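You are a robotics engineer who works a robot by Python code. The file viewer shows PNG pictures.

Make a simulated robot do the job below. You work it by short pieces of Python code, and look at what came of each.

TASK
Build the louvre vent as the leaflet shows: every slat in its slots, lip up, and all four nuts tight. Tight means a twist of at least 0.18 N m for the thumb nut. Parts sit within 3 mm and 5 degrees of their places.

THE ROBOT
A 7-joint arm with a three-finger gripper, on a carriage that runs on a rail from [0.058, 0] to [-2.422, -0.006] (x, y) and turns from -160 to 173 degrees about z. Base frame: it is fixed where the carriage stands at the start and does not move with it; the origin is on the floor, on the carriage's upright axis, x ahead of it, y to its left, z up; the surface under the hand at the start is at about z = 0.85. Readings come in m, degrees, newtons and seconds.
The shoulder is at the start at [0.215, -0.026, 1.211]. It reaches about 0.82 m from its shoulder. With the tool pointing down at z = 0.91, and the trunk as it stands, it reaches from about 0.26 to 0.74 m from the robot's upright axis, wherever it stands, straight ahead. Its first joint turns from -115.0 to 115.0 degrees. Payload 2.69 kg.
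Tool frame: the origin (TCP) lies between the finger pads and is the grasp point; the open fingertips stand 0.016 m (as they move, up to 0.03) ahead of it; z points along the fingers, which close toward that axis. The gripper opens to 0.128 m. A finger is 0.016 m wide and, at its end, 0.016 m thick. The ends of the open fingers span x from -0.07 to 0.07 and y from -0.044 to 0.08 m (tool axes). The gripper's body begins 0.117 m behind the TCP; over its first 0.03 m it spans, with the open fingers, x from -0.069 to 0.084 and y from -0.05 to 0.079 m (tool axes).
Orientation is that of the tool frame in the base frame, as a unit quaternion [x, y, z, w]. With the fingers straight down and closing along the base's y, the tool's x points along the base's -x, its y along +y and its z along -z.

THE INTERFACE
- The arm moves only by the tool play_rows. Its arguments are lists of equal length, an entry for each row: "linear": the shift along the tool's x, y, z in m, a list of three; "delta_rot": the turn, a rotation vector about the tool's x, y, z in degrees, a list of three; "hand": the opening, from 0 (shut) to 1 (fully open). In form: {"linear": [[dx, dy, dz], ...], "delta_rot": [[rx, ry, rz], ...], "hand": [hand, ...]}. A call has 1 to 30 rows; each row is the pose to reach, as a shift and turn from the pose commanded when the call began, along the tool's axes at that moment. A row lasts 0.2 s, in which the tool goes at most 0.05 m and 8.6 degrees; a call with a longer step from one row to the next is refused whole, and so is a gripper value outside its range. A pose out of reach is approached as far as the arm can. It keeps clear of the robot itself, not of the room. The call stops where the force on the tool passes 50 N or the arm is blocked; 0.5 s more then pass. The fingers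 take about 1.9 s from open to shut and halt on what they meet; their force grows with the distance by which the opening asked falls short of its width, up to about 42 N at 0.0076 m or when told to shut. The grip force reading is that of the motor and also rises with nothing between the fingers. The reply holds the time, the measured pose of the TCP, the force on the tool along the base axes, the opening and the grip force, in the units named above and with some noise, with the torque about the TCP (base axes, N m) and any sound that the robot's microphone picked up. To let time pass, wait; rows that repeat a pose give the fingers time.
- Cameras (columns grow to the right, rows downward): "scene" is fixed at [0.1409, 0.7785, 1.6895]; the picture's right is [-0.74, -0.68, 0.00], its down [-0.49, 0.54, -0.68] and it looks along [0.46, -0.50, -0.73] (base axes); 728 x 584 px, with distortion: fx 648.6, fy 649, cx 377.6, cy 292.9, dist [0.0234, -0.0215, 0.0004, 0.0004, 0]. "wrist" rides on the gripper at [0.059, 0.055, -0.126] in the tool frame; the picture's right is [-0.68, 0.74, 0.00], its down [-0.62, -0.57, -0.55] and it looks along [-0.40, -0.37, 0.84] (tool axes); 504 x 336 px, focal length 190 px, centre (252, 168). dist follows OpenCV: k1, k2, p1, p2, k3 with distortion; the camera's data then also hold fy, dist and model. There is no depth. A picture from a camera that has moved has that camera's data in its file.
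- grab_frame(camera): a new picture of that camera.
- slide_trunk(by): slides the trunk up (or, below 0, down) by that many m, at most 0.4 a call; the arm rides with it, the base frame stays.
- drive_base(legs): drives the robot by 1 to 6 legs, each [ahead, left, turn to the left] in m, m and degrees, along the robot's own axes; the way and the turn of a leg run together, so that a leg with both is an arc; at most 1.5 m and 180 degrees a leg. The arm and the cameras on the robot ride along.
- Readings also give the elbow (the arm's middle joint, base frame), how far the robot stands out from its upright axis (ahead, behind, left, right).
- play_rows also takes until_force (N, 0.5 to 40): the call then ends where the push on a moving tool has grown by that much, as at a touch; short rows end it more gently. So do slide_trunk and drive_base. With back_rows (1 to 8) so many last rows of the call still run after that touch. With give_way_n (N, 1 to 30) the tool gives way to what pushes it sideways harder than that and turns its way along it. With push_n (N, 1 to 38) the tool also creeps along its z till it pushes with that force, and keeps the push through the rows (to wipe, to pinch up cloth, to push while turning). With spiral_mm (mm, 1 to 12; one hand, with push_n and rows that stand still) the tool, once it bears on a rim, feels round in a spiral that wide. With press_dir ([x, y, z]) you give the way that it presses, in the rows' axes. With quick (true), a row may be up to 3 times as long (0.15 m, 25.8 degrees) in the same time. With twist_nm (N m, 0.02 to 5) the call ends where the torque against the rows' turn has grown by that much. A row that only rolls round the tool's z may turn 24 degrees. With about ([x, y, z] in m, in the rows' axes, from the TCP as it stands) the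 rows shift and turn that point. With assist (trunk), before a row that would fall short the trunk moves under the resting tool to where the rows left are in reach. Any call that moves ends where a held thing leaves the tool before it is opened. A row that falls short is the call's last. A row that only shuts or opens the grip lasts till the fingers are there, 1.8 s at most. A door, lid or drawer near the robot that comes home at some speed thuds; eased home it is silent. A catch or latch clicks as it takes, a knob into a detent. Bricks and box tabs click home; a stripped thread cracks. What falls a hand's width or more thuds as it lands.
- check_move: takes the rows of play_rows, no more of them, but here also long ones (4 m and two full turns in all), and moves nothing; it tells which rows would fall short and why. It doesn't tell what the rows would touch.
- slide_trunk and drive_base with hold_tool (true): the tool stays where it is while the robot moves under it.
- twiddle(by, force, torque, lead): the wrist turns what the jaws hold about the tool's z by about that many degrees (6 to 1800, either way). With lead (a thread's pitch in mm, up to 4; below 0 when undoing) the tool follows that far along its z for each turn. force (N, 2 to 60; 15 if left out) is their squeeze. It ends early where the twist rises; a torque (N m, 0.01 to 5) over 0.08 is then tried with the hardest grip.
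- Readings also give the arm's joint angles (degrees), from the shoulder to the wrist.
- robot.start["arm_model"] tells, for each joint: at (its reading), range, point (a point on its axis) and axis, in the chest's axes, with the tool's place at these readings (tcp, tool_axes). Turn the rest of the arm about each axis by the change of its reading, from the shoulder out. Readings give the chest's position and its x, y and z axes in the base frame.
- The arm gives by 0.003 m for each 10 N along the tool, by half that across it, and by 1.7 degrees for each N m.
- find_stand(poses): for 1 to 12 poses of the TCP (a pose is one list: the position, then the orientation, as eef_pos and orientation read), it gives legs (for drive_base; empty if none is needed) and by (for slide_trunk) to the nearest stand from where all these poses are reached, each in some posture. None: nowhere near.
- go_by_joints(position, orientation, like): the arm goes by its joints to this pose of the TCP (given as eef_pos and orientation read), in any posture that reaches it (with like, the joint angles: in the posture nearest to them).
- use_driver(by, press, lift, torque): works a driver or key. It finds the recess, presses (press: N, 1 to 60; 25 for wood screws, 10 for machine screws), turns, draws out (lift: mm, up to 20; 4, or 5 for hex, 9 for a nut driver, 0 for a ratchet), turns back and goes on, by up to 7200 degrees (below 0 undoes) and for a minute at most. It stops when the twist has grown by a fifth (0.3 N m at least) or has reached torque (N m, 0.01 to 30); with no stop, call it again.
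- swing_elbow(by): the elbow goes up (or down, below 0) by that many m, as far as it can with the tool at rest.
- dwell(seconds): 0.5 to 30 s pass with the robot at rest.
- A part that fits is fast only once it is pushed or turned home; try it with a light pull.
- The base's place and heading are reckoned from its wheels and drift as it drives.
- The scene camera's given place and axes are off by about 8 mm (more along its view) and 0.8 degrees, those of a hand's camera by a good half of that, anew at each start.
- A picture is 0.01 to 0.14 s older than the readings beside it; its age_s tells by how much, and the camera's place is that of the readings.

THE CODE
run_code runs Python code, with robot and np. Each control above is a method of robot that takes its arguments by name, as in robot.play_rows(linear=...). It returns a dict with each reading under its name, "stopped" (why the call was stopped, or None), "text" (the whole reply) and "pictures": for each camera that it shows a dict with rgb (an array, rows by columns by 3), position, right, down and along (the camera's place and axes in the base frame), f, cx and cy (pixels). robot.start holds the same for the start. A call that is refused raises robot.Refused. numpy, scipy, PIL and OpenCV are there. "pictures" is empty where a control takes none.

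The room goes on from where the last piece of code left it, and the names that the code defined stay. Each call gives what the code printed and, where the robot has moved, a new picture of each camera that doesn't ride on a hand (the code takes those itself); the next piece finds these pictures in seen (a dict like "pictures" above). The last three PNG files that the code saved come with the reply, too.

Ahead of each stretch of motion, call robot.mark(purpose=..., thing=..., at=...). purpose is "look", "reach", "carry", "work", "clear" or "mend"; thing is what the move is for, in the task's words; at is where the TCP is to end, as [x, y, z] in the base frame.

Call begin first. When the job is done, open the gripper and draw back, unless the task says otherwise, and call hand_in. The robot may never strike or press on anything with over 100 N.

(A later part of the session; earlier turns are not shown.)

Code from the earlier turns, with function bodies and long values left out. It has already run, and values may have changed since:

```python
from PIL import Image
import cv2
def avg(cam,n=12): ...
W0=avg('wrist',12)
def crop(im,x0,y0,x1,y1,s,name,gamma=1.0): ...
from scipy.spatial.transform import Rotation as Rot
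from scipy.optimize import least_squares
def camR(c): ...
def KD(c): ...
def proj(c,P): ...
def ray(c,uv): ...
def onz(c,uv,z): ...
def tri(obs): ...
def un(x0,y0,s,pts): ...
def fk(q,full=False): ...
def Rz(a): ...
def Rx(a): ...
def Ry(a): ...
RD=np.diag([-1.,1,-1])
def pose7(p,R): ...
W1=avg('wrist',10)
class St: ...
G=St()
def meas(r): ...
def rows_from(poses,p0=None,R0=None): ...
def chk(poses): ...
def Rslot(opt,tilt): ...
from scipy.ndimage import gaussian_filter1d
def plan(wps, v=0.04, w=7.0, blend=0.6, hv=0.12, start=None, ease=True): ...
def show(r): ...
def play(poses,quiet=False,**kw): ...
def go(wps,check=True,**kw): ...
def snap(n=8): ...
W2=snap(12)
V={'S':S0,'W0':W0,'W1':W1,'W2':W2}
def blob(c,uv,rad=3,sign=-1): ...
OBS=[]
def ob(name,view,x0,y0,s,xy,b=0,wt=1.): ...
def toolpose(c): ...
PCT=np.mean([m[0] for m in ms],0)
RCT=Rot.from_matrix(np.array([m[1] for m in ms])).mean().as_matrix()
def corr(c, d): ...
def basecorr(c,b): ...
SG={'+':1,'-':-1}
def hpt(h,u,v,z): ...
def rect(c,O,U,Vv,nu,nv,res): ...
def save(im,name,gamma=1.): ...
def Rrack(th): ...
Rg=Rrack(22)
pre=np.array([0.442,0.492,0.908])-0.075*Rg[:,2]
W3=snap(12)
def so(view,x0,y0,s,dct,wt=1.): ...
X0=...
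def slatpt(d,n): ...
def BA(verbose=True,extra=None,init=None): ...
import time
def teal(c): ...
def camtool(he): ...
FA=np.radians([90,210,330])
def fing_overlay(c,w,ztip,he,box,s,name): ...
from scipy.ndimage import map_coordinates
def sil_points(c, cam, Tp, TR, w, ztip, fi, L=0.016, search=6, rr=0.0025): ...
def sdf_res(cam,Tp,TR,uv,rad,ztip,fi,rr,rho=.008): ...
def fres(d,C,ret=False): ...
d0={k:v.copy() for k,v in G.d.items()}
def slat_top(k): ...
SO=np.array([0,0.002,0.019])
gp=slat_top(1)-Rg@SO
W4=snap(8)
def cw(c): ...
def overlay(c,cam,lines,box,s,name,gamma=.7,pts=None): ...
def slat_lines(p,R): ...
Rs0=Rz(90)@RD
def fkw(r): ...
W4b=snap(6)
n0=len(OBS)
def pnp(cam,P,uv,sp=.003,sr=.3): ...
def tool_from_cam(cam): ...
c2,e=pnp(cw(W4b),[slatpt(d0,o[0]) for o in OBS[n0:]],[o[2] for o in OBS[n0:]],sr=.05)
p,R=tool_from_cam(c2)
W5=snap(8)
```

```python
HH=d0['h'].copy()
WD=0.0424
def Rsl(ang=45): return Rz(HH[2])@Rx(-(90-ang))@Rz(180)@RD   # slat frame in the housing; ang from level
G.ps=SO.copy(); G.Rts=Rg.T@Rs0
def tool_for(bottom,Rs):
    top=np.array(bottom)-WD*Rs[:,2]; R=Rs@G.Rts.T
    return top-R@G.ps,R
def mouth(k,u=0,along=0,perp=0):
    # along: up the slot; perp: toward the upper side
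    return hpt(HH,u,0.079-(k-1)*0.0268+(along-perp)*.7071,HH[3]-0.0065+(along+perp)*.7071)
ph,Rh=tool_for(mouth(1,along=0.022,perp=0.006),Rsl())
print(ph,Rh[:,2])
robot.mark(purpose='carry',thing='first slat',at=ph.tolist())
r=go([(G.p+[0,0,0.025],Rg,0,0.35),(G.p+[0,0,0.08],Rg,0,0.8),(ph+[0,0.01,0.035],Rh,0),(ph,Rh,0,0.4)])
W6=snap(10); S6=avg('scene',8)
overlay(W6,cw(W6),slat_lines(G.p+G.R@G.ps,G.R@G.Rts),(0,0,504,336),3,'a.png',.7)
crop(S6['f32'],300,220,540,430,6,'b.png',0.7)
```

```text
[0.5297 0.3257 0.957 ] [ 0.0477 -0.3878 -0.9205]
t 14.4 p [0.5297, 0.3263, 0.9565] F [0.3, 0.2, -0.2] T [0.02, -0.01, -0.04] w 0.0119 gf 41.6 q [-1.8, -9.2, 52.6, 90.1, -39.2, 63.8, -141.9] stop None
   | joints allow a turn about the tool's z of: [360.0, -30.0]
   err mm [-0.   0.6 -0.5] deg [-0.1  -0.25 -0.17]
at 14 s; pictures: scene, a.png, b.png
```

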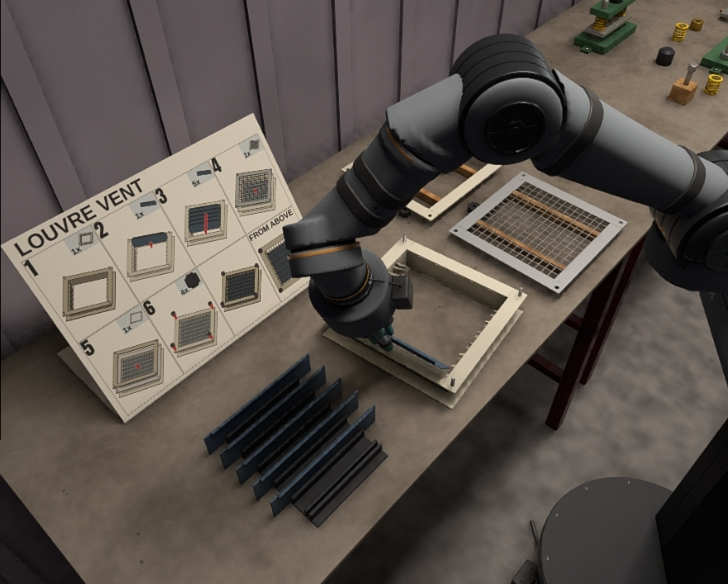

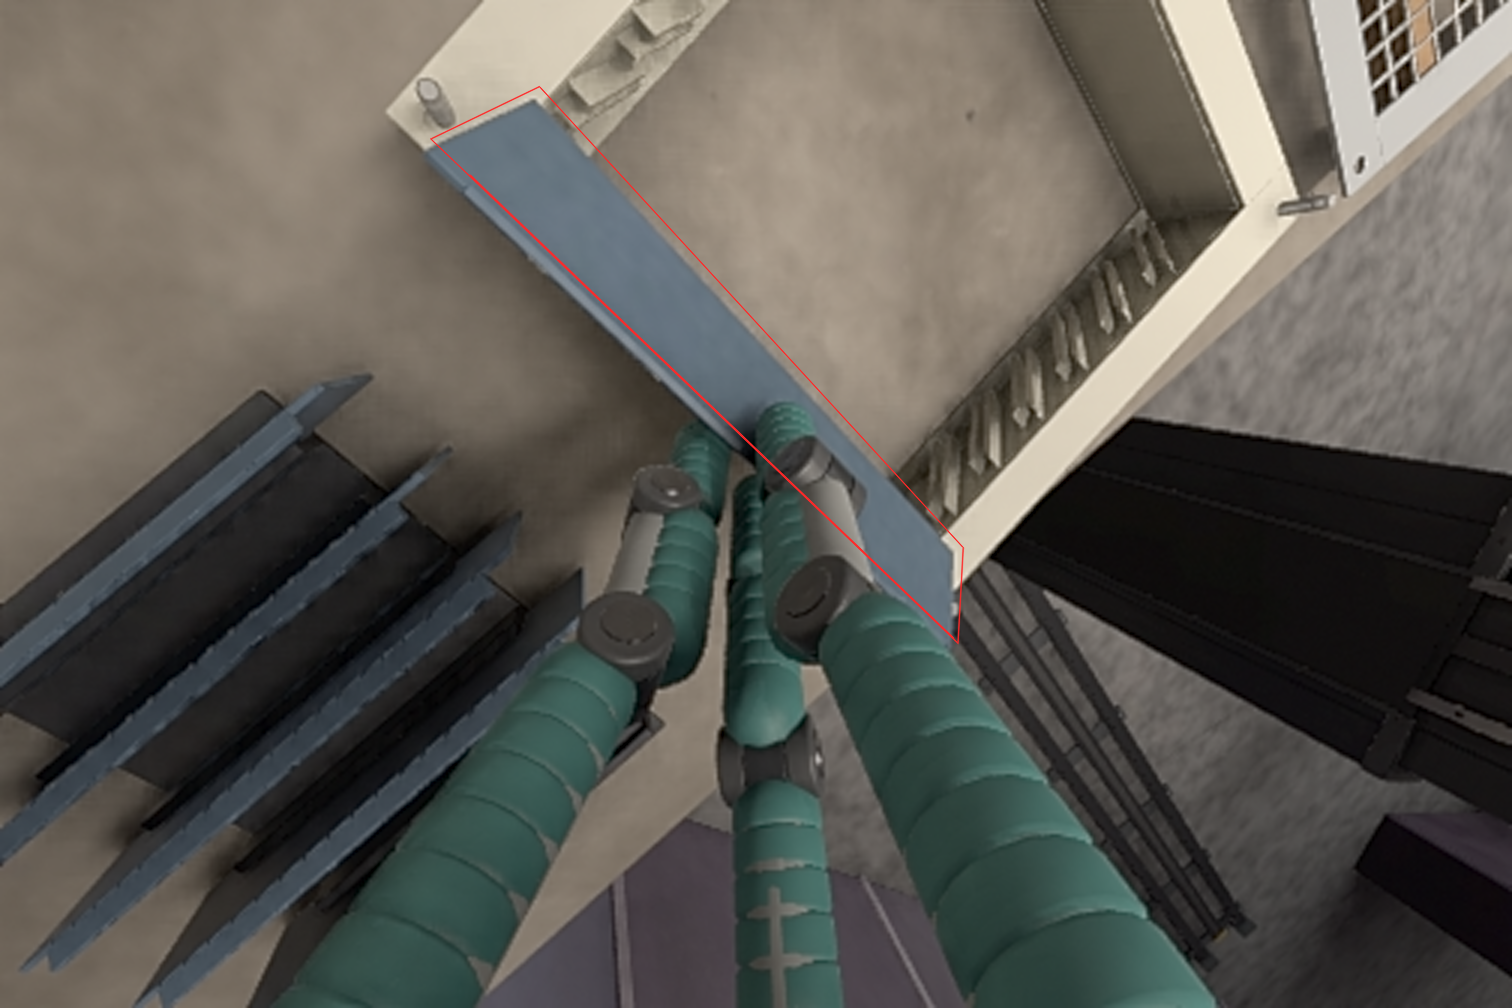

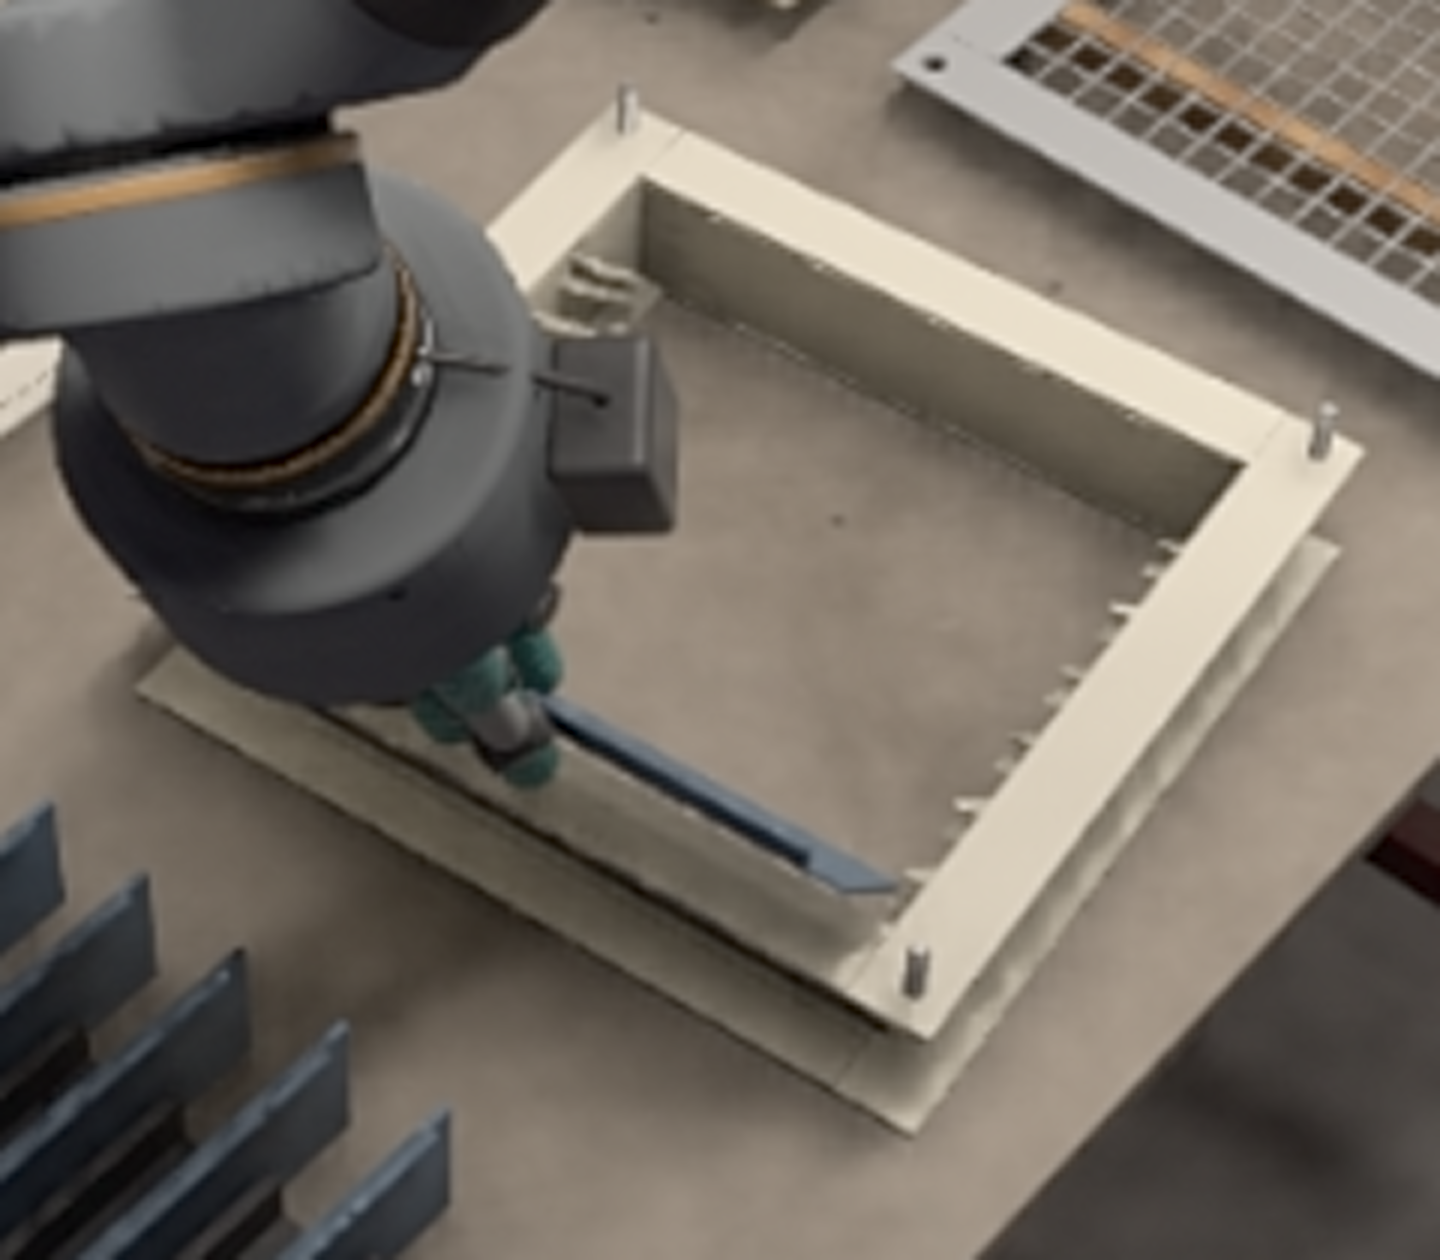

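```python
def cam_at(c,p,R):
    o=dict(c); Rc=R@RCT; o['position']=p+R@PCT; o['right'],o['down'],o['along']=Rc.T; return o
def fuse(c,pc,Rc):
    p1,R1=meas(c['r']); p2,R2=toolpose(c)
    p=(2*np.array(pc)+p1+p2)/4; R=Rot.from_matrix(np.array([Rc,R1,R2])).mean([1,1,1]).as_matrix()
    o=cam_at(c,p,R); o['cmd']=(np.array(pc),Rc); return o
V['W1']=fuse(W1,*meas(W1['r'])); V['W2']=fuse(W2,[0.59,0.24,0.95],Rz(48)@RD); V['W3']=fuse(W3,pre-np.array([0.0015,-0.0006,0.0005]),Rg)
V['W4']=fuse(W4b,gp,Rg); V['W6']=fuse(W6,ph,Rh)
def lum(c): return c['f32'].mean(2)
def edges(c,cam,A,B,inside,img=None,search=3.,step=2.,ming=8,ok=None,trim=.04):
    # outline points of segment A-B; 'inside' is a 3D point on the side where img is higher
    img=lum(c) if img is None else img; Hh,Ww=img.shape
    ss=np.linspace(trim,1-trim,400); P=np.array(A)+ss[:,None]*(np.array(B)-np.array(A))
    z=(P-cam['position'])@np.array(cam['along']); P=P[z>.03]
    if len(P)<5: return np.zeros((0,2))
    uv=proj(cam,P); out=[]; last=None; ts=np.arange(-search-1.5,search+1.51,.1)
    dI=np.array(inside)-np.array(A); e=(np.array(B)-np.array(A));e=e/np.linalg.norm(e); dI=dI-e*(dI@e); dI/=np.linalg.norm(dI)
    ui=proj(cam,P+.001*dI)
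    for i in range(1,len(uv)-1):
        m=uv[i]
        if not(5<m[0]<Ww-6 and 5<m[1]<Hh-6): continue
        if last is not None and np.linalg.norm(m-last)<step: continue
        last=m; t=uv[i+1]-uv[i-1]; t/=np.linalg.norm(t); n=np.array([t[1],-t[0]]); n*=np.sign(n@(ui[i]-m))
        q=m+ts[:,None]*n
        gv=sum(map_coordinates(img,[q[:,1]+k*t[1],q[:,0]+k*t[0]],order=1) for k in(-.7,0,.7))/3
        g=np.gradient(gaussian_filter1d(gv,4))*10; j=15+np.argmax(g[15:-15])
        if g[j]<ming or j in(15,len(ts)-16): continue
        w=np.clip(g[j-10:j+11]-.5*g[j],0,None); tj=(w*ts[j-10:j+11]).sum()/w.sum(); pt=m+tj*n
        if ok is not None and not ok(c,pt,n): continue
        out.append(pt)
    return np.array(out).reshape(-1,2)
def px(c,q): return c['f32'][int(np.clip(round(q[1]),0,c['f32'].shape[0]-1)),int(np.clip(round(q[0]),0,c['f32'].shape[1]-1))]
def ok_flange(c,pt,n):
    a,b=px(c,pt+2.5*n),px(c,pt-2.5*n)
    return a.mean()>125 and a[0]>a[2]+12 and b[0]>=b[1]-3 and b[0]>b[2]+2
def ok_slat(c,pt,n):
    a,b=px(c,pt+2.5*n),px(c,pt-2.5*n)
    return a[2]>a[0]+6 and a[2]>a[1] and b[0]>b[2]+2
def lineres(cam,A,B,uv):
    n=np.cross(np.array(A)-cam['position'],np.array(B)-cam['position']); n/=np.linalg.norm(n)
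    r_=ray(cam,uv); return (r_@n)*cam['f']/(r_@np.array(cam['along']))
def hedges(h):
    E=[]
    for a,b,ins in ((h[4],h[5],-1),(h[6],h[7],1)):
        for s in(1,-1):
            E.append((hpt(h,s*a,-b,h[3]),hpt(h,s*a,b,h[3]),hpt(h,s*(a+ins*.01),0,h[3])))
            E.append((hpt(h,-a,s*b,h[3]),hpt(h,a,s*b,h[3]),hpt(h,0,s*(b+ins*.01),h[3])))
    return E
def hfind(c,cam,h,search=3.): return [edges(c,cam,A,B,I,search=search,ok=ok_flange) for A,B,I in hedges(h)]
def hres(cam,h,E): return np.concatenate([lineres(cam,A,B,uv) for (A,B,I),uv in zip(hedges(h),E) if len(uv)>3]+[np.zeros(0)])
def locate(c,cam,h,sp=.002,sr=.3,verbose=True,first=5.):
    c2=cam
    for sr_ in (first,2.,1.5):
        E=hfind(c,c2,h,sr_)
        s=least_squares(lambda x:np.r_[hres(corr(cam,x),h,E)/.5,x[:3]/sp,x[3:]/np.radians(sr)],np.zeros(6),loss='cauchy',f_scale=1.5,x_scale='jac'); c2=corr(cam,s.x)
    if verbose: print('edges',[len(e) for e in E],'mad',np.median(np.abs(hres(c2,h,E))).round(2),'shift mm',(s.x[:3]*1000).round(1),'deg',np.degrees(s.x[3:]).round(2))
    return c2,E
HE={}
for k in ('S','W0','W1','W2','W3','W6'):
    cam=G.C[k] if k in('S','W0') else cw(V[k])
    c2,E=locate(V[k],cam,HH); HE[k]=E
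crop(W6['f32'],270,40,470,200,7,'a.png',.8)
crop(W6['f32'],120,0,260,80,10,'b.png',1.2)
```

```text
edges [48, 65, 53, 57, 41, 53, 43, 49] mad 0.06 shift mm [-4.2  1.9  3.2] deg [ 0.11  0.23 -0.06]
edges [32, 0, 0, 29, 19, 0, 0, 16] mad 0.04 shift mm [ 0.6 -0.3  0. ] deg [-0.    0.03 -0.04]
edges [47, 47, 5, 64, 41, 50, 27, 52] mad 0.08 shift mm [0.9 1.2 1.3] deg [ 0.12 -0.08 -0.02]
edges [60, 65, 0, 67, 53, 67, 0, 62] mad 0.13 shift mm [-0.5  0.  -0.3] deg [ 0.02 -0.08 -0.15]
edges [36, 48, 0, 0, 29, 39, 0, 0] mad 0.09 shift mm [0.4 1.4 0.3] deg [ 0.28 -0.05 -0.05]
edges [13, 1, 65, 28, 19, 0, 67, 29] mad 0.07 shift mm [1.2 0.1 0.2] deg [ 0.14 -0.13  0.12]
at 14 s; pictures: a.png, b.png
```

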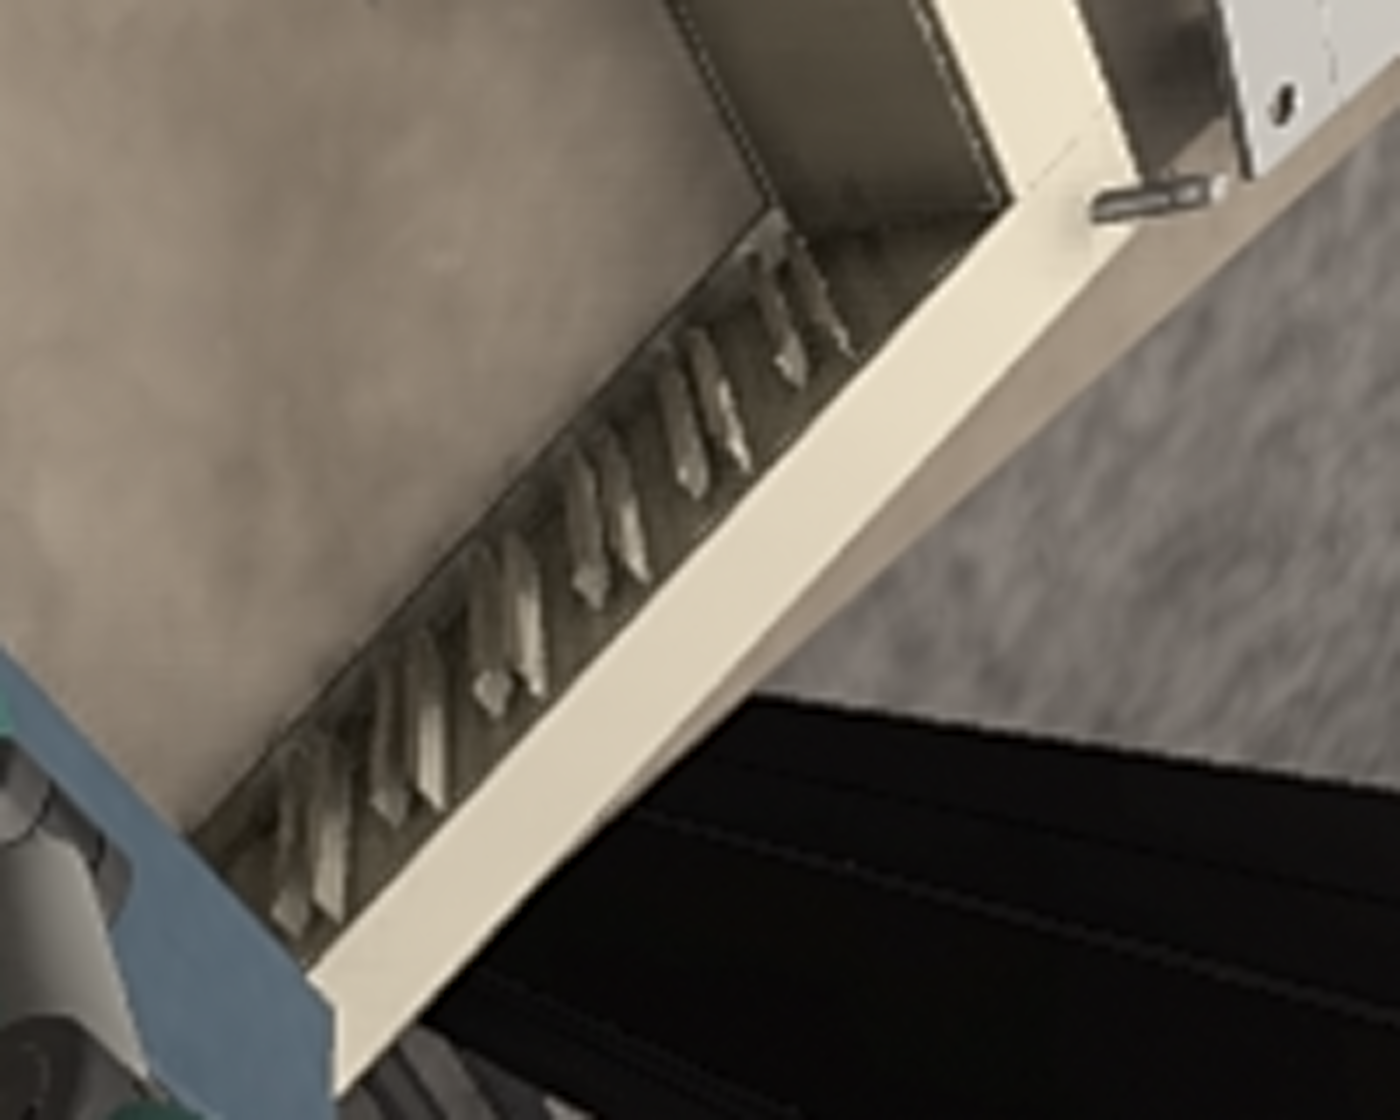

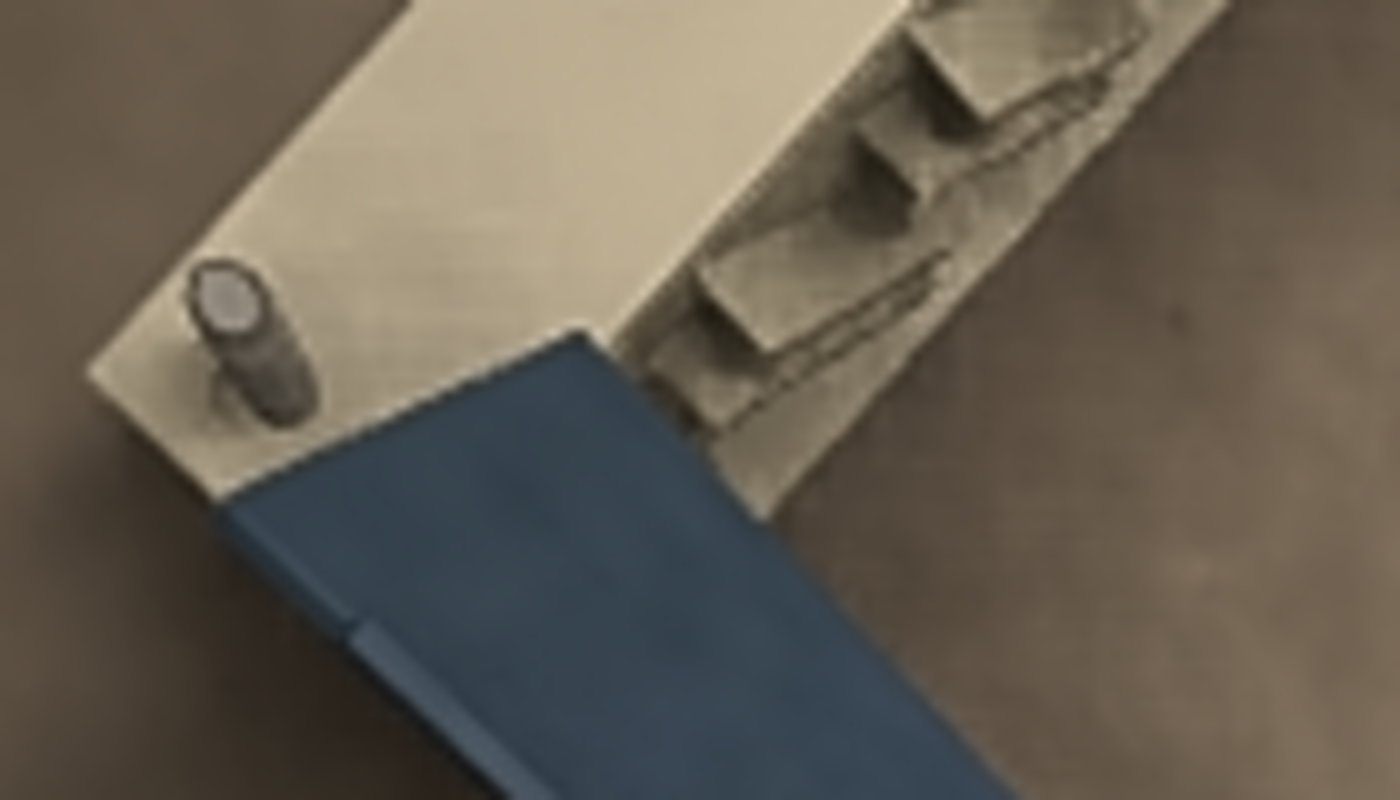

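```python
import inspect
ob('tA','W6',0,0,3,(970,115),3); ob('m-+','W6',270,40,7,(1283,105),4)
OBS[:]=[o for o in OBS if o[0][0] not in 'oi']
def extra2(d,C):
    R=[fres(d,C)]
    for k,E in HE.items(): R.append(hres(C[k],d['h'],[e[::2] for e in E])/.4)
    return np.concatenate(R)
def BA(verbose=True,extra=None,vp=.0008,vr=.12):
    wv=[k for k in V if not k.startswith('S')]
    free=sorted({n for n,*_ in OBS if n[0] in 'tf'})
    x0={k:G.d[k].copy() for k in G.d}
    for k in wv: x0.setdefault('v'+k,np.zeros(6))
    keys=list(x0); idx=np.cumsum([0]+[len(x0[k]) for k in keys])
    def unp(x): return {k:x[idx[i]:idx[i+1]] for i,k in enumerate(keys)}
    def cams(d):
        C={}
        for k in V:
            if k.startswith('S'): C[k]=corr(V[k],d['sc'])
            else:
                C[k]=corr(V[k],d['he']+d['v'+k])
                if k=='W0': C[k]=basecorr(C[k],d['b0'])
        return C
    def point(d,n):
        if n[0]=='s': return slatpt(d,n)
        if n[0]=='t': return np.r_[d[n][:2],d['zt']]
        m=d[n[0]]; return hpt(m,SG[n[1]]*d['ho'][0],SG[n[2]]*d['ho'][1],m[3])
    names=sorted({o[0] for o in OBS}); byv={k:[i for i,o in enumerate(OBS) if o[1]==k] for k in V}
    UV=np.array([o[2] for o in OBS]);WT=np.array([o[3] for o in OBS])[:,None]
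    def res(x,ret=False):
        d=unp(x);C=cams(d);P={n:point(d,n) for n in names}; e=np.zeros_like(UV)
        for k,ii in byv.items():
            if ii: e[ii]=proj(C[k],[P[OBS[i][0]] for i in ii])-UV[ii]
        e*=WT
        if ret: return e
        R=[e.ravel()/0.3,d['he'][:3]/.004,d['he'][3:]/np.radians(.4),d['sc'][:3]/.008,d['sc'][3:]/np.radians(.7),d['b0']/[.003,.003,.01],d['rdx']/.0003,d['rdy']/.0005,d['rtl']/.01]
        for k in wv: R+=[d['v'+k][:3]/vp,d['v'+k][3:]/np.radians(vr)]
        for n in free: R.append([(d[n][2]-.85)])
        if extra: R.append(extra(d,C))
        return np.concatenate(R)
    s=least_squares(res,np.concatenate([x0[k] for k in keys]),loss='soft_l1',f_scale=2.,x_scale='jac',max_nfev=10)
    d=unp(s.x); e=res(s.x,True); sd=unp(np.sqrt(np.diag(np.linalg.pinv(s.jac.T@s.jac))))
    if verbose:
        for k in ['he','sc','b0','h','zt','m','c','ho']+list(X0): print(k,d[k],'+-',sd[k])
        for k in wv: print(k,(d['v'+k][:3]*1000).round(1),np.degrees(d['v'+k][3:]).round(2))
        print('rms',np.sqrt((e**2).mean()),[(OBS[i][0],OBS[i][1],e[i].round(1)) for i in range(len(e)) if np.abs(e[i]).max()>0.7])
    G.d=d;G.sd=sd;G.C=cams(d); return d
t=time.time();d=BA(extra=extra2);print(time.time()-t)
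```

```text
he [ 0.0022 -0.0011  0.0081  0.001  -0.0012  0.0033] +- [0.0002 0.0005 0.0009 0.0012 0.0011 0.0008]
sc [ 0.0081 -0.0003  0.0044 -0.0098  0.0089  0.004 ] +- [0.0014 0.0013 0.0022 0.0011 0.0014 0.0012]
b0 [0.0001 0.0009 0.0015] +- [0.0012 0.0018 0.0024]
h [0.5452 0.1971 6.9761 0.8965 0.1237 0.1187 0.0997 0.0947] +- [0.0005 0.0005 0.0789 0.001  0.0003 0.0003 0.0002 0.0002]
zt [0.8517] +- [0.0011]
m [ 0.5266 -0.1176  0.0375  0.8745] +- [0.0008 0.0011 0.1057 0.0011]
c [ 0.8061 -0.1171  0.0719  0.8752] +- [0.0011 0.0013 0.1279 0.0012]
ho [0.1086 0.1143] +- [0.0003 0.0003]
rk [0.4461 0.4915 0.0165 0.034  0.0984 0.8566 0.8991 0.001 ] +- [0.0006 0.0006 0.0945 0.0001 0.0002 0.0011 0.001  0.0001]
lip [0.0877 0.006  0.0054 0.0045 0.0065] +- [0.0002 0.0001 0.0001 0.0002 0.0001]
rdx [-0.0001  0.0001  0.0001  0.0001 -0.0001 -0.    ] +- [0.0002 0.0002 0.0002 0.0002 0.0002 0.0002]
rdy [-0.0001  0.0001 -0.0001  0.      0.      0.    ] +- [0.0002 0.0002 0.0002 0.0002 0.0002 0.0002]
rtl [-0.008  -0.0079 -0.0086 -0.0077 -0.0091 -0.0117] +- [0.0055 0.0045 0.0046 0.0073 0.0079 0.0071]
fg [ 0.0159  0.0301  0.0044  0.0079 -0.0002  0.0001] +- [0.0005 0.001  0.0011 0.0001 0.0003 0.0003]
W0 [ 0.1  0.2 -0.4] [ 0.01 -0.    0.01]
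W1 [0.5 0.  0.6] [-0.02 -0.01  0.06]
W2 [-0.5  0.2  0.6] [ 0.09 -0.04 -0.13]
W3 [ 0.3  0.1 -0.1] [-0.03  0.1  -0.02]
W4 [ 0.2 -0.  -0.3] [-0.12 -0.01  0.09]
W6 [ 0.3  0.2 -0.1] [ 0.02 -0.05  0.14]
rms 0.22057047746709432 [('m+-', 'S', array([-0.6,  0.9])), ('s6U-0', 'W3', array([-1.1,  0.3]))]
19.089967489242554
at 14 s; pictures: none, as the robot has not moved
```

```python
d0={k:v.copy() for k,v in G.d.items()}; HH=d0['h'].copy(); C=G.C
def toh(P): return (np.array(P)-[HH[0],HH[1],HH[3]])@Rz(HH[2])
pk=[]
for k,n,xy in [(1,'uw',(700,268)),(1,'ui',(765,348)),(1,'lw',(652,360)),(1,'li',(712,425)),(2,'uw',(910,30)),(2,'ui',(983,115)),(2,'lw',(860,125)),(2,'li',(925,190))]: pk.append(('W6',k,n,un(120,0,10,[xy])[0]))
for k,n,xy in [(1,'uw',(1212,288)),(1,'ui',(1215,255)),(1,'lw',(1243,266)),(1,'li',(1245,230)),(2,'uw',(1045,290)),(2,'ui',(1045,258)),(2,'li',(1082,232)),(3,'uw',(878,292)),(3,'ui',(874,258)),(3,'lw',(916,270)),(3,'li',(912,238)),(4,'uw',(713,298)),(4,'ui',(702,263)),(4,'li',(743,238)),(5,'uw',(546,295)),(5,'ui',(535,265)),(5,'lw',(592,278)),(5,'li',(578,240)),(6,'uw',(381,298)),(6,'ui',(368,265)),(6,'lw',(433,278)),(6,'li',(418,245))]: pk.append(('W2',k,n,un(115,135,7,[xy])[0]))
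def rp(x,k,n): 
    v,z=(x[2],x[3]) if n[0]=='u' else (x[4],x[5])
    return hpt(HH,HH[6]-(x[1] if n[1]=='i' else 0),v-(k-1)*x[0],HH[3]+z)
s=least_squares(lambda x:np.concatenate([proj(C[v],rp(x,k,n))[0]-uv for v,k,n,uv in pk]),[.0268,.008,.0765,-.003,.082,-.01],x_scale=.001)
print('pitch,depth,upper v z,lower v z',s.x,np.sqrt((s.fun**2).mean())); SL=s.x
ims=[]
def grid(im,res,v0,z0):
    im=np.ascontiguousarray(np.clip(im,0,255).astype(np.uint8))
    for k in range(6):
        for v,z in ((SL[2],SL[3]),(SL[4],SL[5])): cv2.circle(im,(int((v-k*SL[0]-v0)/res),int((z0-z)/res)),3,(255,0,0),-1)
        mv,mz=(SL[2]+SL[4])/2-k*SL[0],(SL[3]+SL[5])/2
        cv2.line(im,(int((mv-v0)/res),int((z0-mz)/res)),(int((mv-.035-v0)/res),int((z0-mz+.035)/res)),(0,255,0),1,cv2.LINE_AA)
    return im
for k,sg in (('W2',1),('W3',1),('W6',-1),('S',1)):
    ims.append(grid(rect(C[k],hpt(HH,sg*(HH[6]-SL[1]),-0.1,HH[3]+.002),Rz(HH[2])@[0,1,0],[0,0,-1],1600,380,0.000125)*1.5,.000125,-.1,.002))
Image.fromarray(np.vstack(ims)).save('a.png')
```

```text
pitch,depth,upper v z,lower v z [ 0.027   0.0072  0.077  -0.0035  0.083  -0.0097] 0.40024148569094437
at 14 s; pictures: a.png
```

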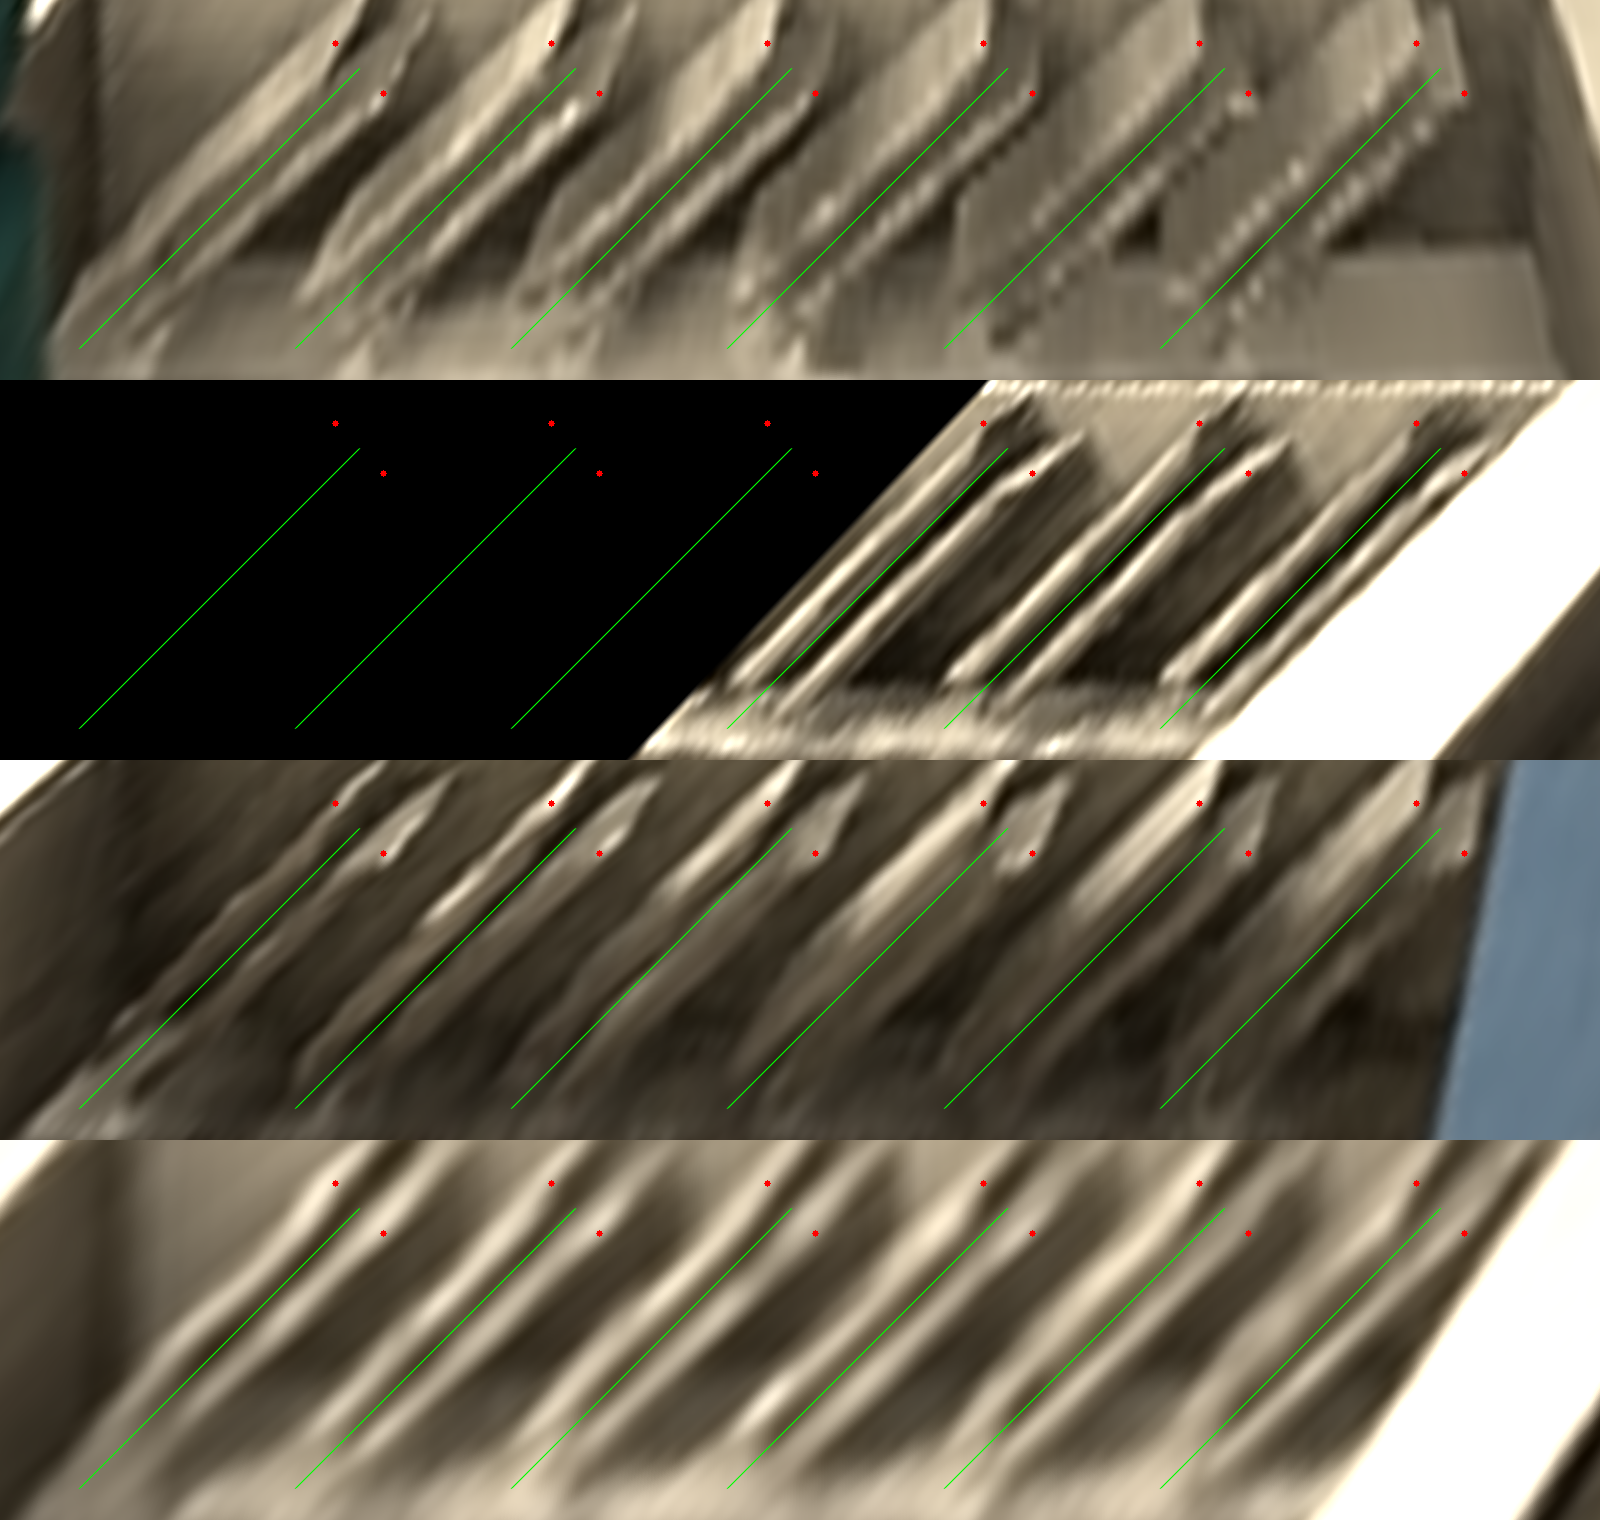

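```python
def mouth(k,u=0,along=0,perp=0):
    return hpt(HH,u,0.0802-(k-1)*0.027+(along-perp)*.7071,HH[3]-0.0068+(along+perp)*.7071)
LH=.0984;WD=.0425
def sedges(p,R):
    f=lambda *a:p+R@np.array(a); I=f(0,.001,.02)
    return [(f(-LH,.001,WD),f(LH,.001,WD),I),(f(LH,.001,0),f(LH,.001,WD),I),(f(-LH,.001,0),f(-LH,.001,WD),I),(f(.015,-.001,0),f(LH,-.001,0),I)]
def blue(c):
    f=c['f32']; return 200*(f[...,2]-f[...,0])/(f[...,2]+f[...,0]+10)
def sfind(c,cam,p,R,search):
    out=[]
    for A,B,I in sedges(p,R):
        out.append(edges(c,cam,A,B,I,img=blue(c),search=search,step=1.5,ming=6,ok=ok_slat))
    return out
def refine_lum(c,cam,E,EE):
    # the colour edge is soft; move each point onto the brightness edge where that is strong
    L=lum(c); out=[]
    for (A,B,I),uv in zip(EE,E):
        if len(uv)<3: out.append(uv); continue
        a,b=proj(cam,[A,B]); t=(b-a)/np.linalg.norm(b-a); n=np.array([t[1],-t[0]]); ts=np.arange(-3,3.01,.1); o=[]
        for m in uv:
            q=m+ts[:,None]*n; g=np.abs(np.gradient(gaussian_filter1d(map_coordinates(L,[q[:,1],q[:,0]],order=1),4))*10)
            j=18+np.argmax(g[18:-18])
            if g[j]>10:
                w=np.clip(g[j-10:j+11]-.5*g[j],0,None); o.append(m+n*(w*ts[j-10:j+11]).sum()/w.sum())
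        out.append(np.array(o).reshape(-1,2))
    return out
def fit_slat(c,p0,R0,verbose=True,name=None):
    ct=camtool(G.d['he']); x=np.zeros(6)
    def pr(x): return p0+x[:3],R0@Rot.from_rotvec(x[3:]).as_matrix()
    for sr in (7,3,2):
        p,R=pr(x); E=refine_lum(c,ct,sfind(c,ct,p,R,sr),sedges(p,R))
        def f(x):
            return np.concatenate([lineres(ct,A,B,uv)/.4 for (A,B,I),uv in zip(sedges(*pr(x)),E) if len(uv)>2]+[x[:3]/[.003,.0007,.002],x[3:]/np.radians([4,3,1])])
        s=least_squares(f,x,loss='cauchy',f_scale=1.5,x_scale='jac'); x=s.x
    p,R=pr(x); sd=np.sqrt(np.diag(np.linalg.inv(s.jac.T@s.jac)))
    if verbose: print('slat edges',[len(e) for e in E],'mad',np.median(np.abs(s.fun*.4)).round(2),'p mm',(p*1000).round(1),'rot',np.degrees(Rot.from_matrix(R).as_rotvec()).round(2),'sd',(sd[:3]*1000).round(2),np.degrees(sd[3:]).round(2))
    if name: overlay(c,ct,slat_lines(p,R),(120,10,340,230),6,name)
    return p,R
ps,Rts=fit_slat(W6,SO,Rg.T@Rs0,name='a.png')
Tp,TR=tool_from_cam(C['W6']); print(Tp,ph)
overlay(S6,C['S'],slat_lines(Tp+TR@ps,TR@Rts),(370,315,470,395),12,'b.png')
for sx in(1,-1): print(toh(Tp+TR@(ps+Rts@[sx*LH,0,WD])))
```

```text
slat edges [92, 24, 16, 65] mad 0.08 p mm [ 0.3  1.9 18.9] rot [-20.34  -0.16  -0.02] sd [0.35 0.19 0.39] [0.21 0.29 0.21]
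[0.5293 0.3263 0.9569] [0.5297 0.3257 0.957 ]
[0.0985 0.0912 0.013 ]
[-0.0983  0.0922  0.0128]
at 14 s; pictures: a.png, b.png
```

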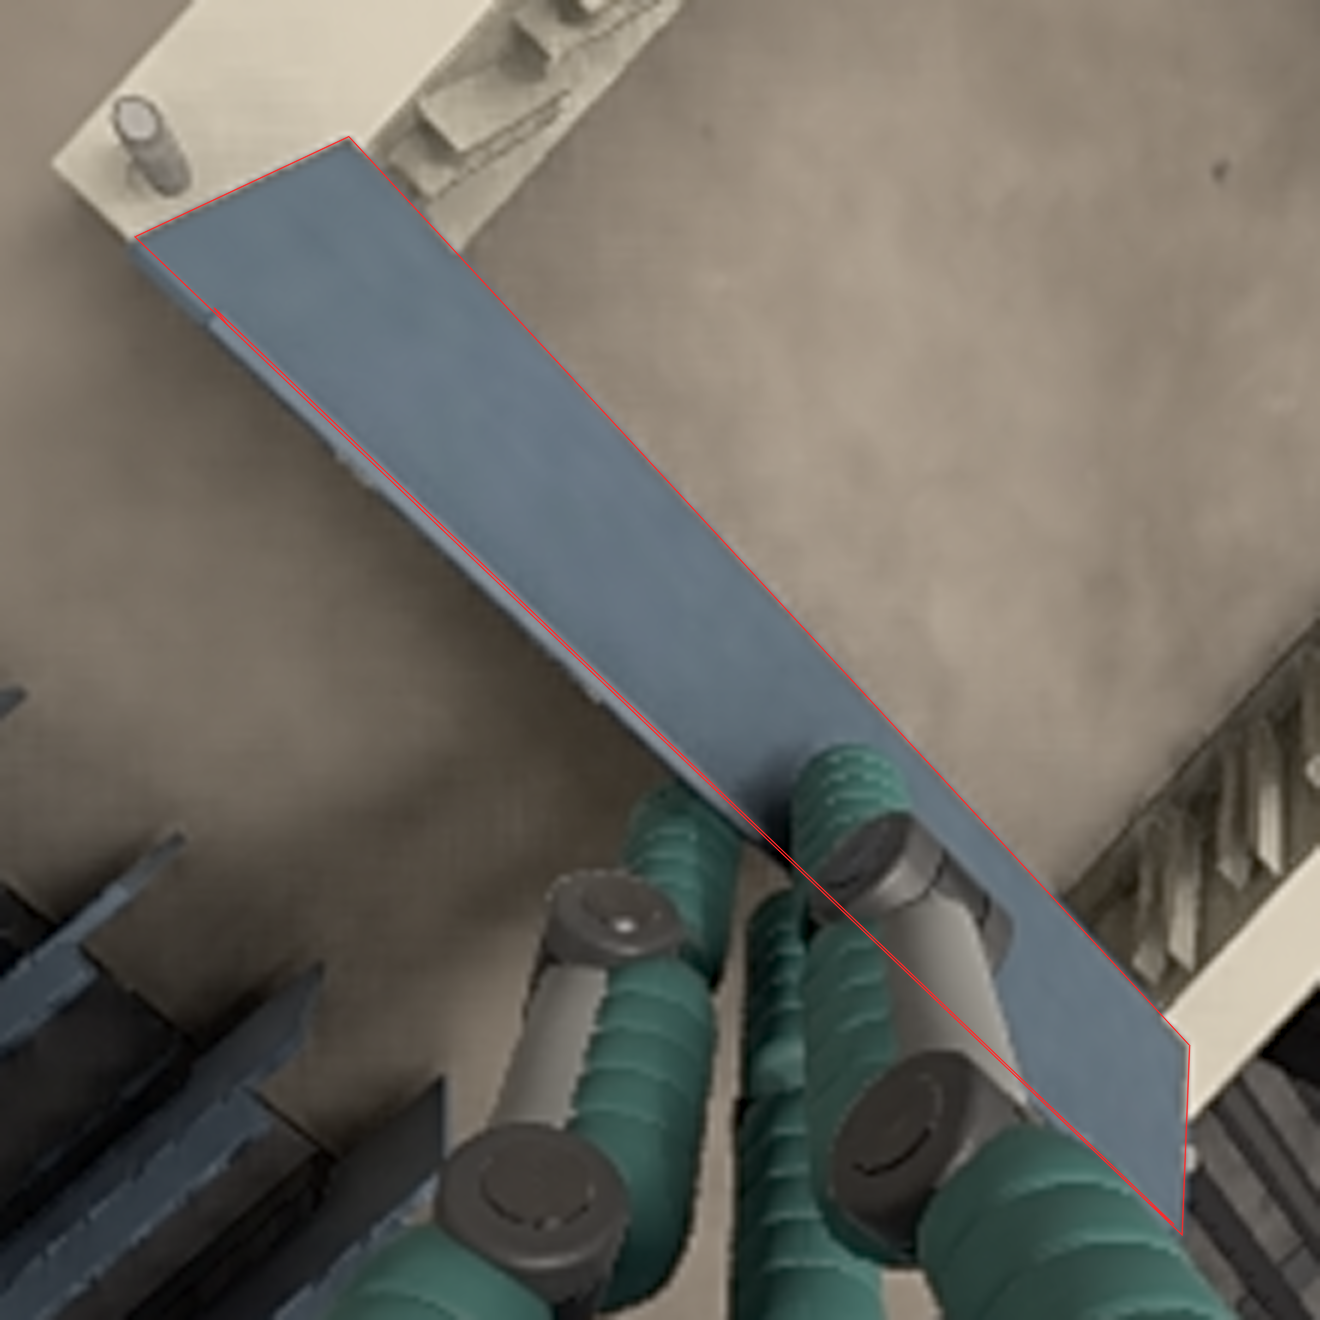

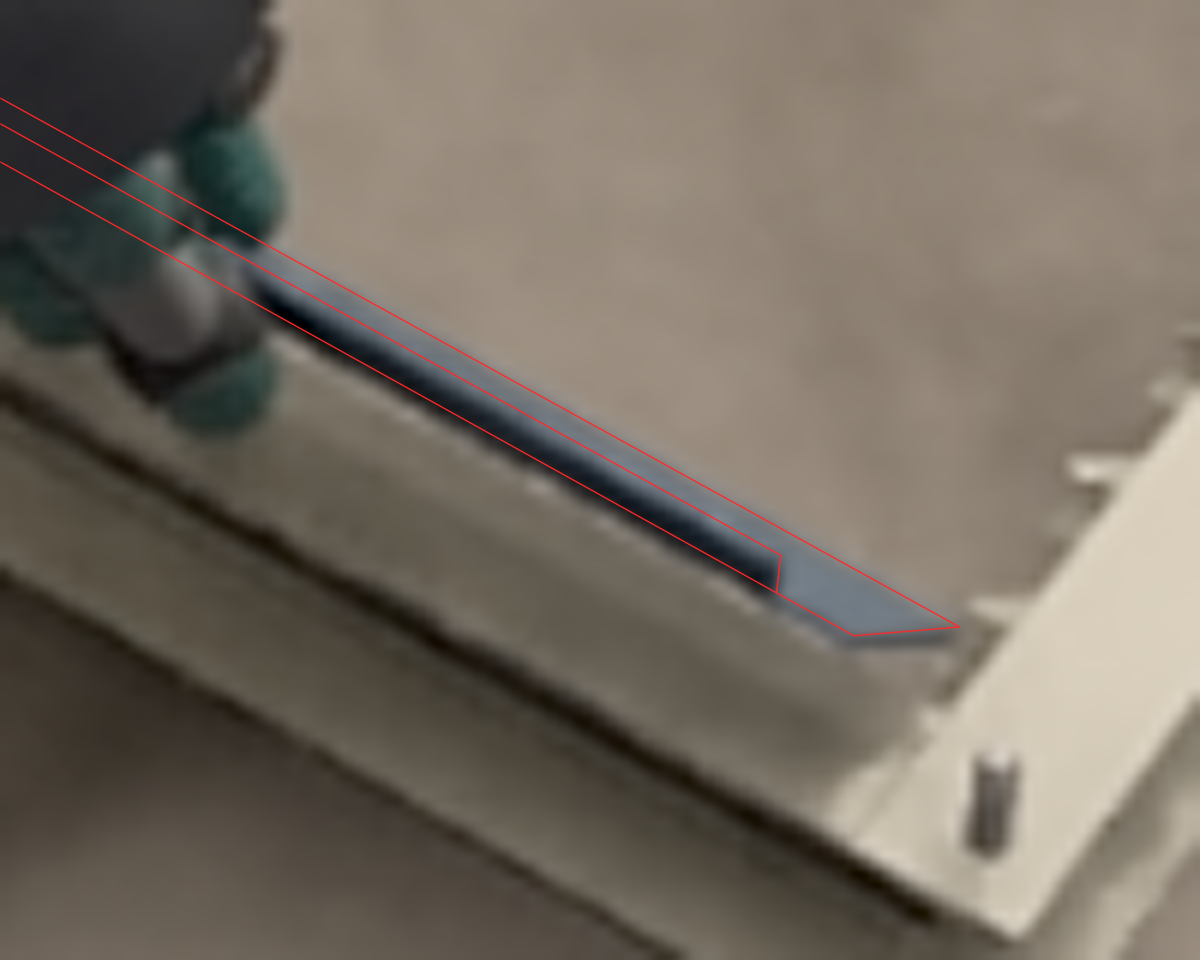

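```python
G.ps,G.Rts=ps,Rts
def ztip(w):
    r_=w/2+.008; return .03-(.07-np.sqrt(.07**2-(r_-.03)**2))
def finger_pts(w,rr=.003):
    a=np.linspace(0,2*np.pi,24,endpoint=False); zt_=ztip(w); out=[]
    for f in FA:
        cx_,cy_=(w/2+.008)*np.cos(f),(w/2+.008)*np.sin(f)
        for r_,z in [(0.002,zt_),(.008-rr,zt_),(.008-.3*rr,zt_-.3*rr)]+[(.008,zt_-rr-q) for q in np.arange(0,.034,.003)]:
            out.append(np.c_[cx_+r_*np.cos(a),cy_+r_*np.sin(a),0*a+z])
    return np.vstack(out)
def clear(p,R,w,lips=()):
    Q=toh(finger_pts(w)@R.T+p); a=HH[7]-np.abs(Q[:,1]); b=Q[:,2]
    dd=np.hypot(np.maximum(a,0),np.maximum(b,0))+np.minimum(np.maximum(a,b),0); m=[dd.min()]
    for k in lips:
        top=np.array([0.0802-(k-1)*.027-.002,-.0068-.002])
        S_=np.vstack([top+[0,t] for t in np.linspace(0,.0078,8)]+[top-t*.7071 for t in np.linspace(0,.04,20)])
        m.append(np.linalg.norm(Q[:,None,1:]-S_[None],axis=2).min()-.0012)
    return (np.array(m)*1000).round(1)
for ang in (45,48):
  for al in (-.008,-.012,-.016,-.02):
    p,R=tool_for(mouth(1,along=al),Rsl(ang)); print(ang,al,clear(p,R,.012),clear(p,R,.024))
for k,lips in ((2,(1,)),(2,(1,3)),(3,(1,4))):
  for al in (-.016,-.02,-.024,-.035,-.044):
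    p,R=tool_for(mouth(k,along=al),Rsl(45)); print(k,lips,al,clear(p,R,.012,lips),clear(p,R,.022,lips))
```

```text
45 -0.008 [3.3] [1.]
45 -0.012 [0.5] [-1.8]
45 -0.016 [-2.4] [-4.7]
45 -0.02 [-5.2] [-7.5]
48 -0.008 [5.4] [3.2]
48 -0.012 [2.5] [0.4]
48 -0.016 [-0.3] [-2.5]
48 -0.02 [-3.1] [-5.3]
2 (1,) -0.016 [ 8.8 -1. ] [ 6.3 -1.1]
2 (1,) -0.02 [10.2 -1.1] [ 7.7 -1. ]
2 (1,) -0.024 [11.5 -0.8] [ 9.1 -0.8]
2 (1,) -0.035 [15.4 -0.4] [12.9 -1.1]
2 (1,) -0.044 [18.5  0.1] [16.  -0.8]
2 (1, 3) -0.016 [ 8.8 -1.  28.8] [ 6.3 -1.1 25.1]
2 (1, 3) -0.02 [10.2 -1.1 25. ] [ 7.7 -1.  21.2]
2 (1, 3) -0.024 [11.5 -0.8 21.4] [ 9.1 -0.8 17.3]
2 (1, 3) -0.035 [15.4 -0.4 12.2] [12.9 -1.1  7.3]
2 (1, 3) -0.044 [18.5  0.1  5.9] [16.  -0.8  0.9]
3 (1, 4) -0.016 [33.3 17.5 28.8] [30.8 15.  25.1]
3 (1, 4) -0.02 [34.7 18.9 25. ] [32.2 16.2 21.2]
3 (1, 4) -0.024 [36.1 18.9 21.4] [33.6 16.2 17.3]
3 (1, 4) -0.035 [39.9 18.9 12.2] [37.5 16.2  7.3]
3 (1, 4) -0.044 [44.  18.9  5.9] [41.8 16.3  0.9]
at 14 s; pictures: none, as the robot has not moved
```

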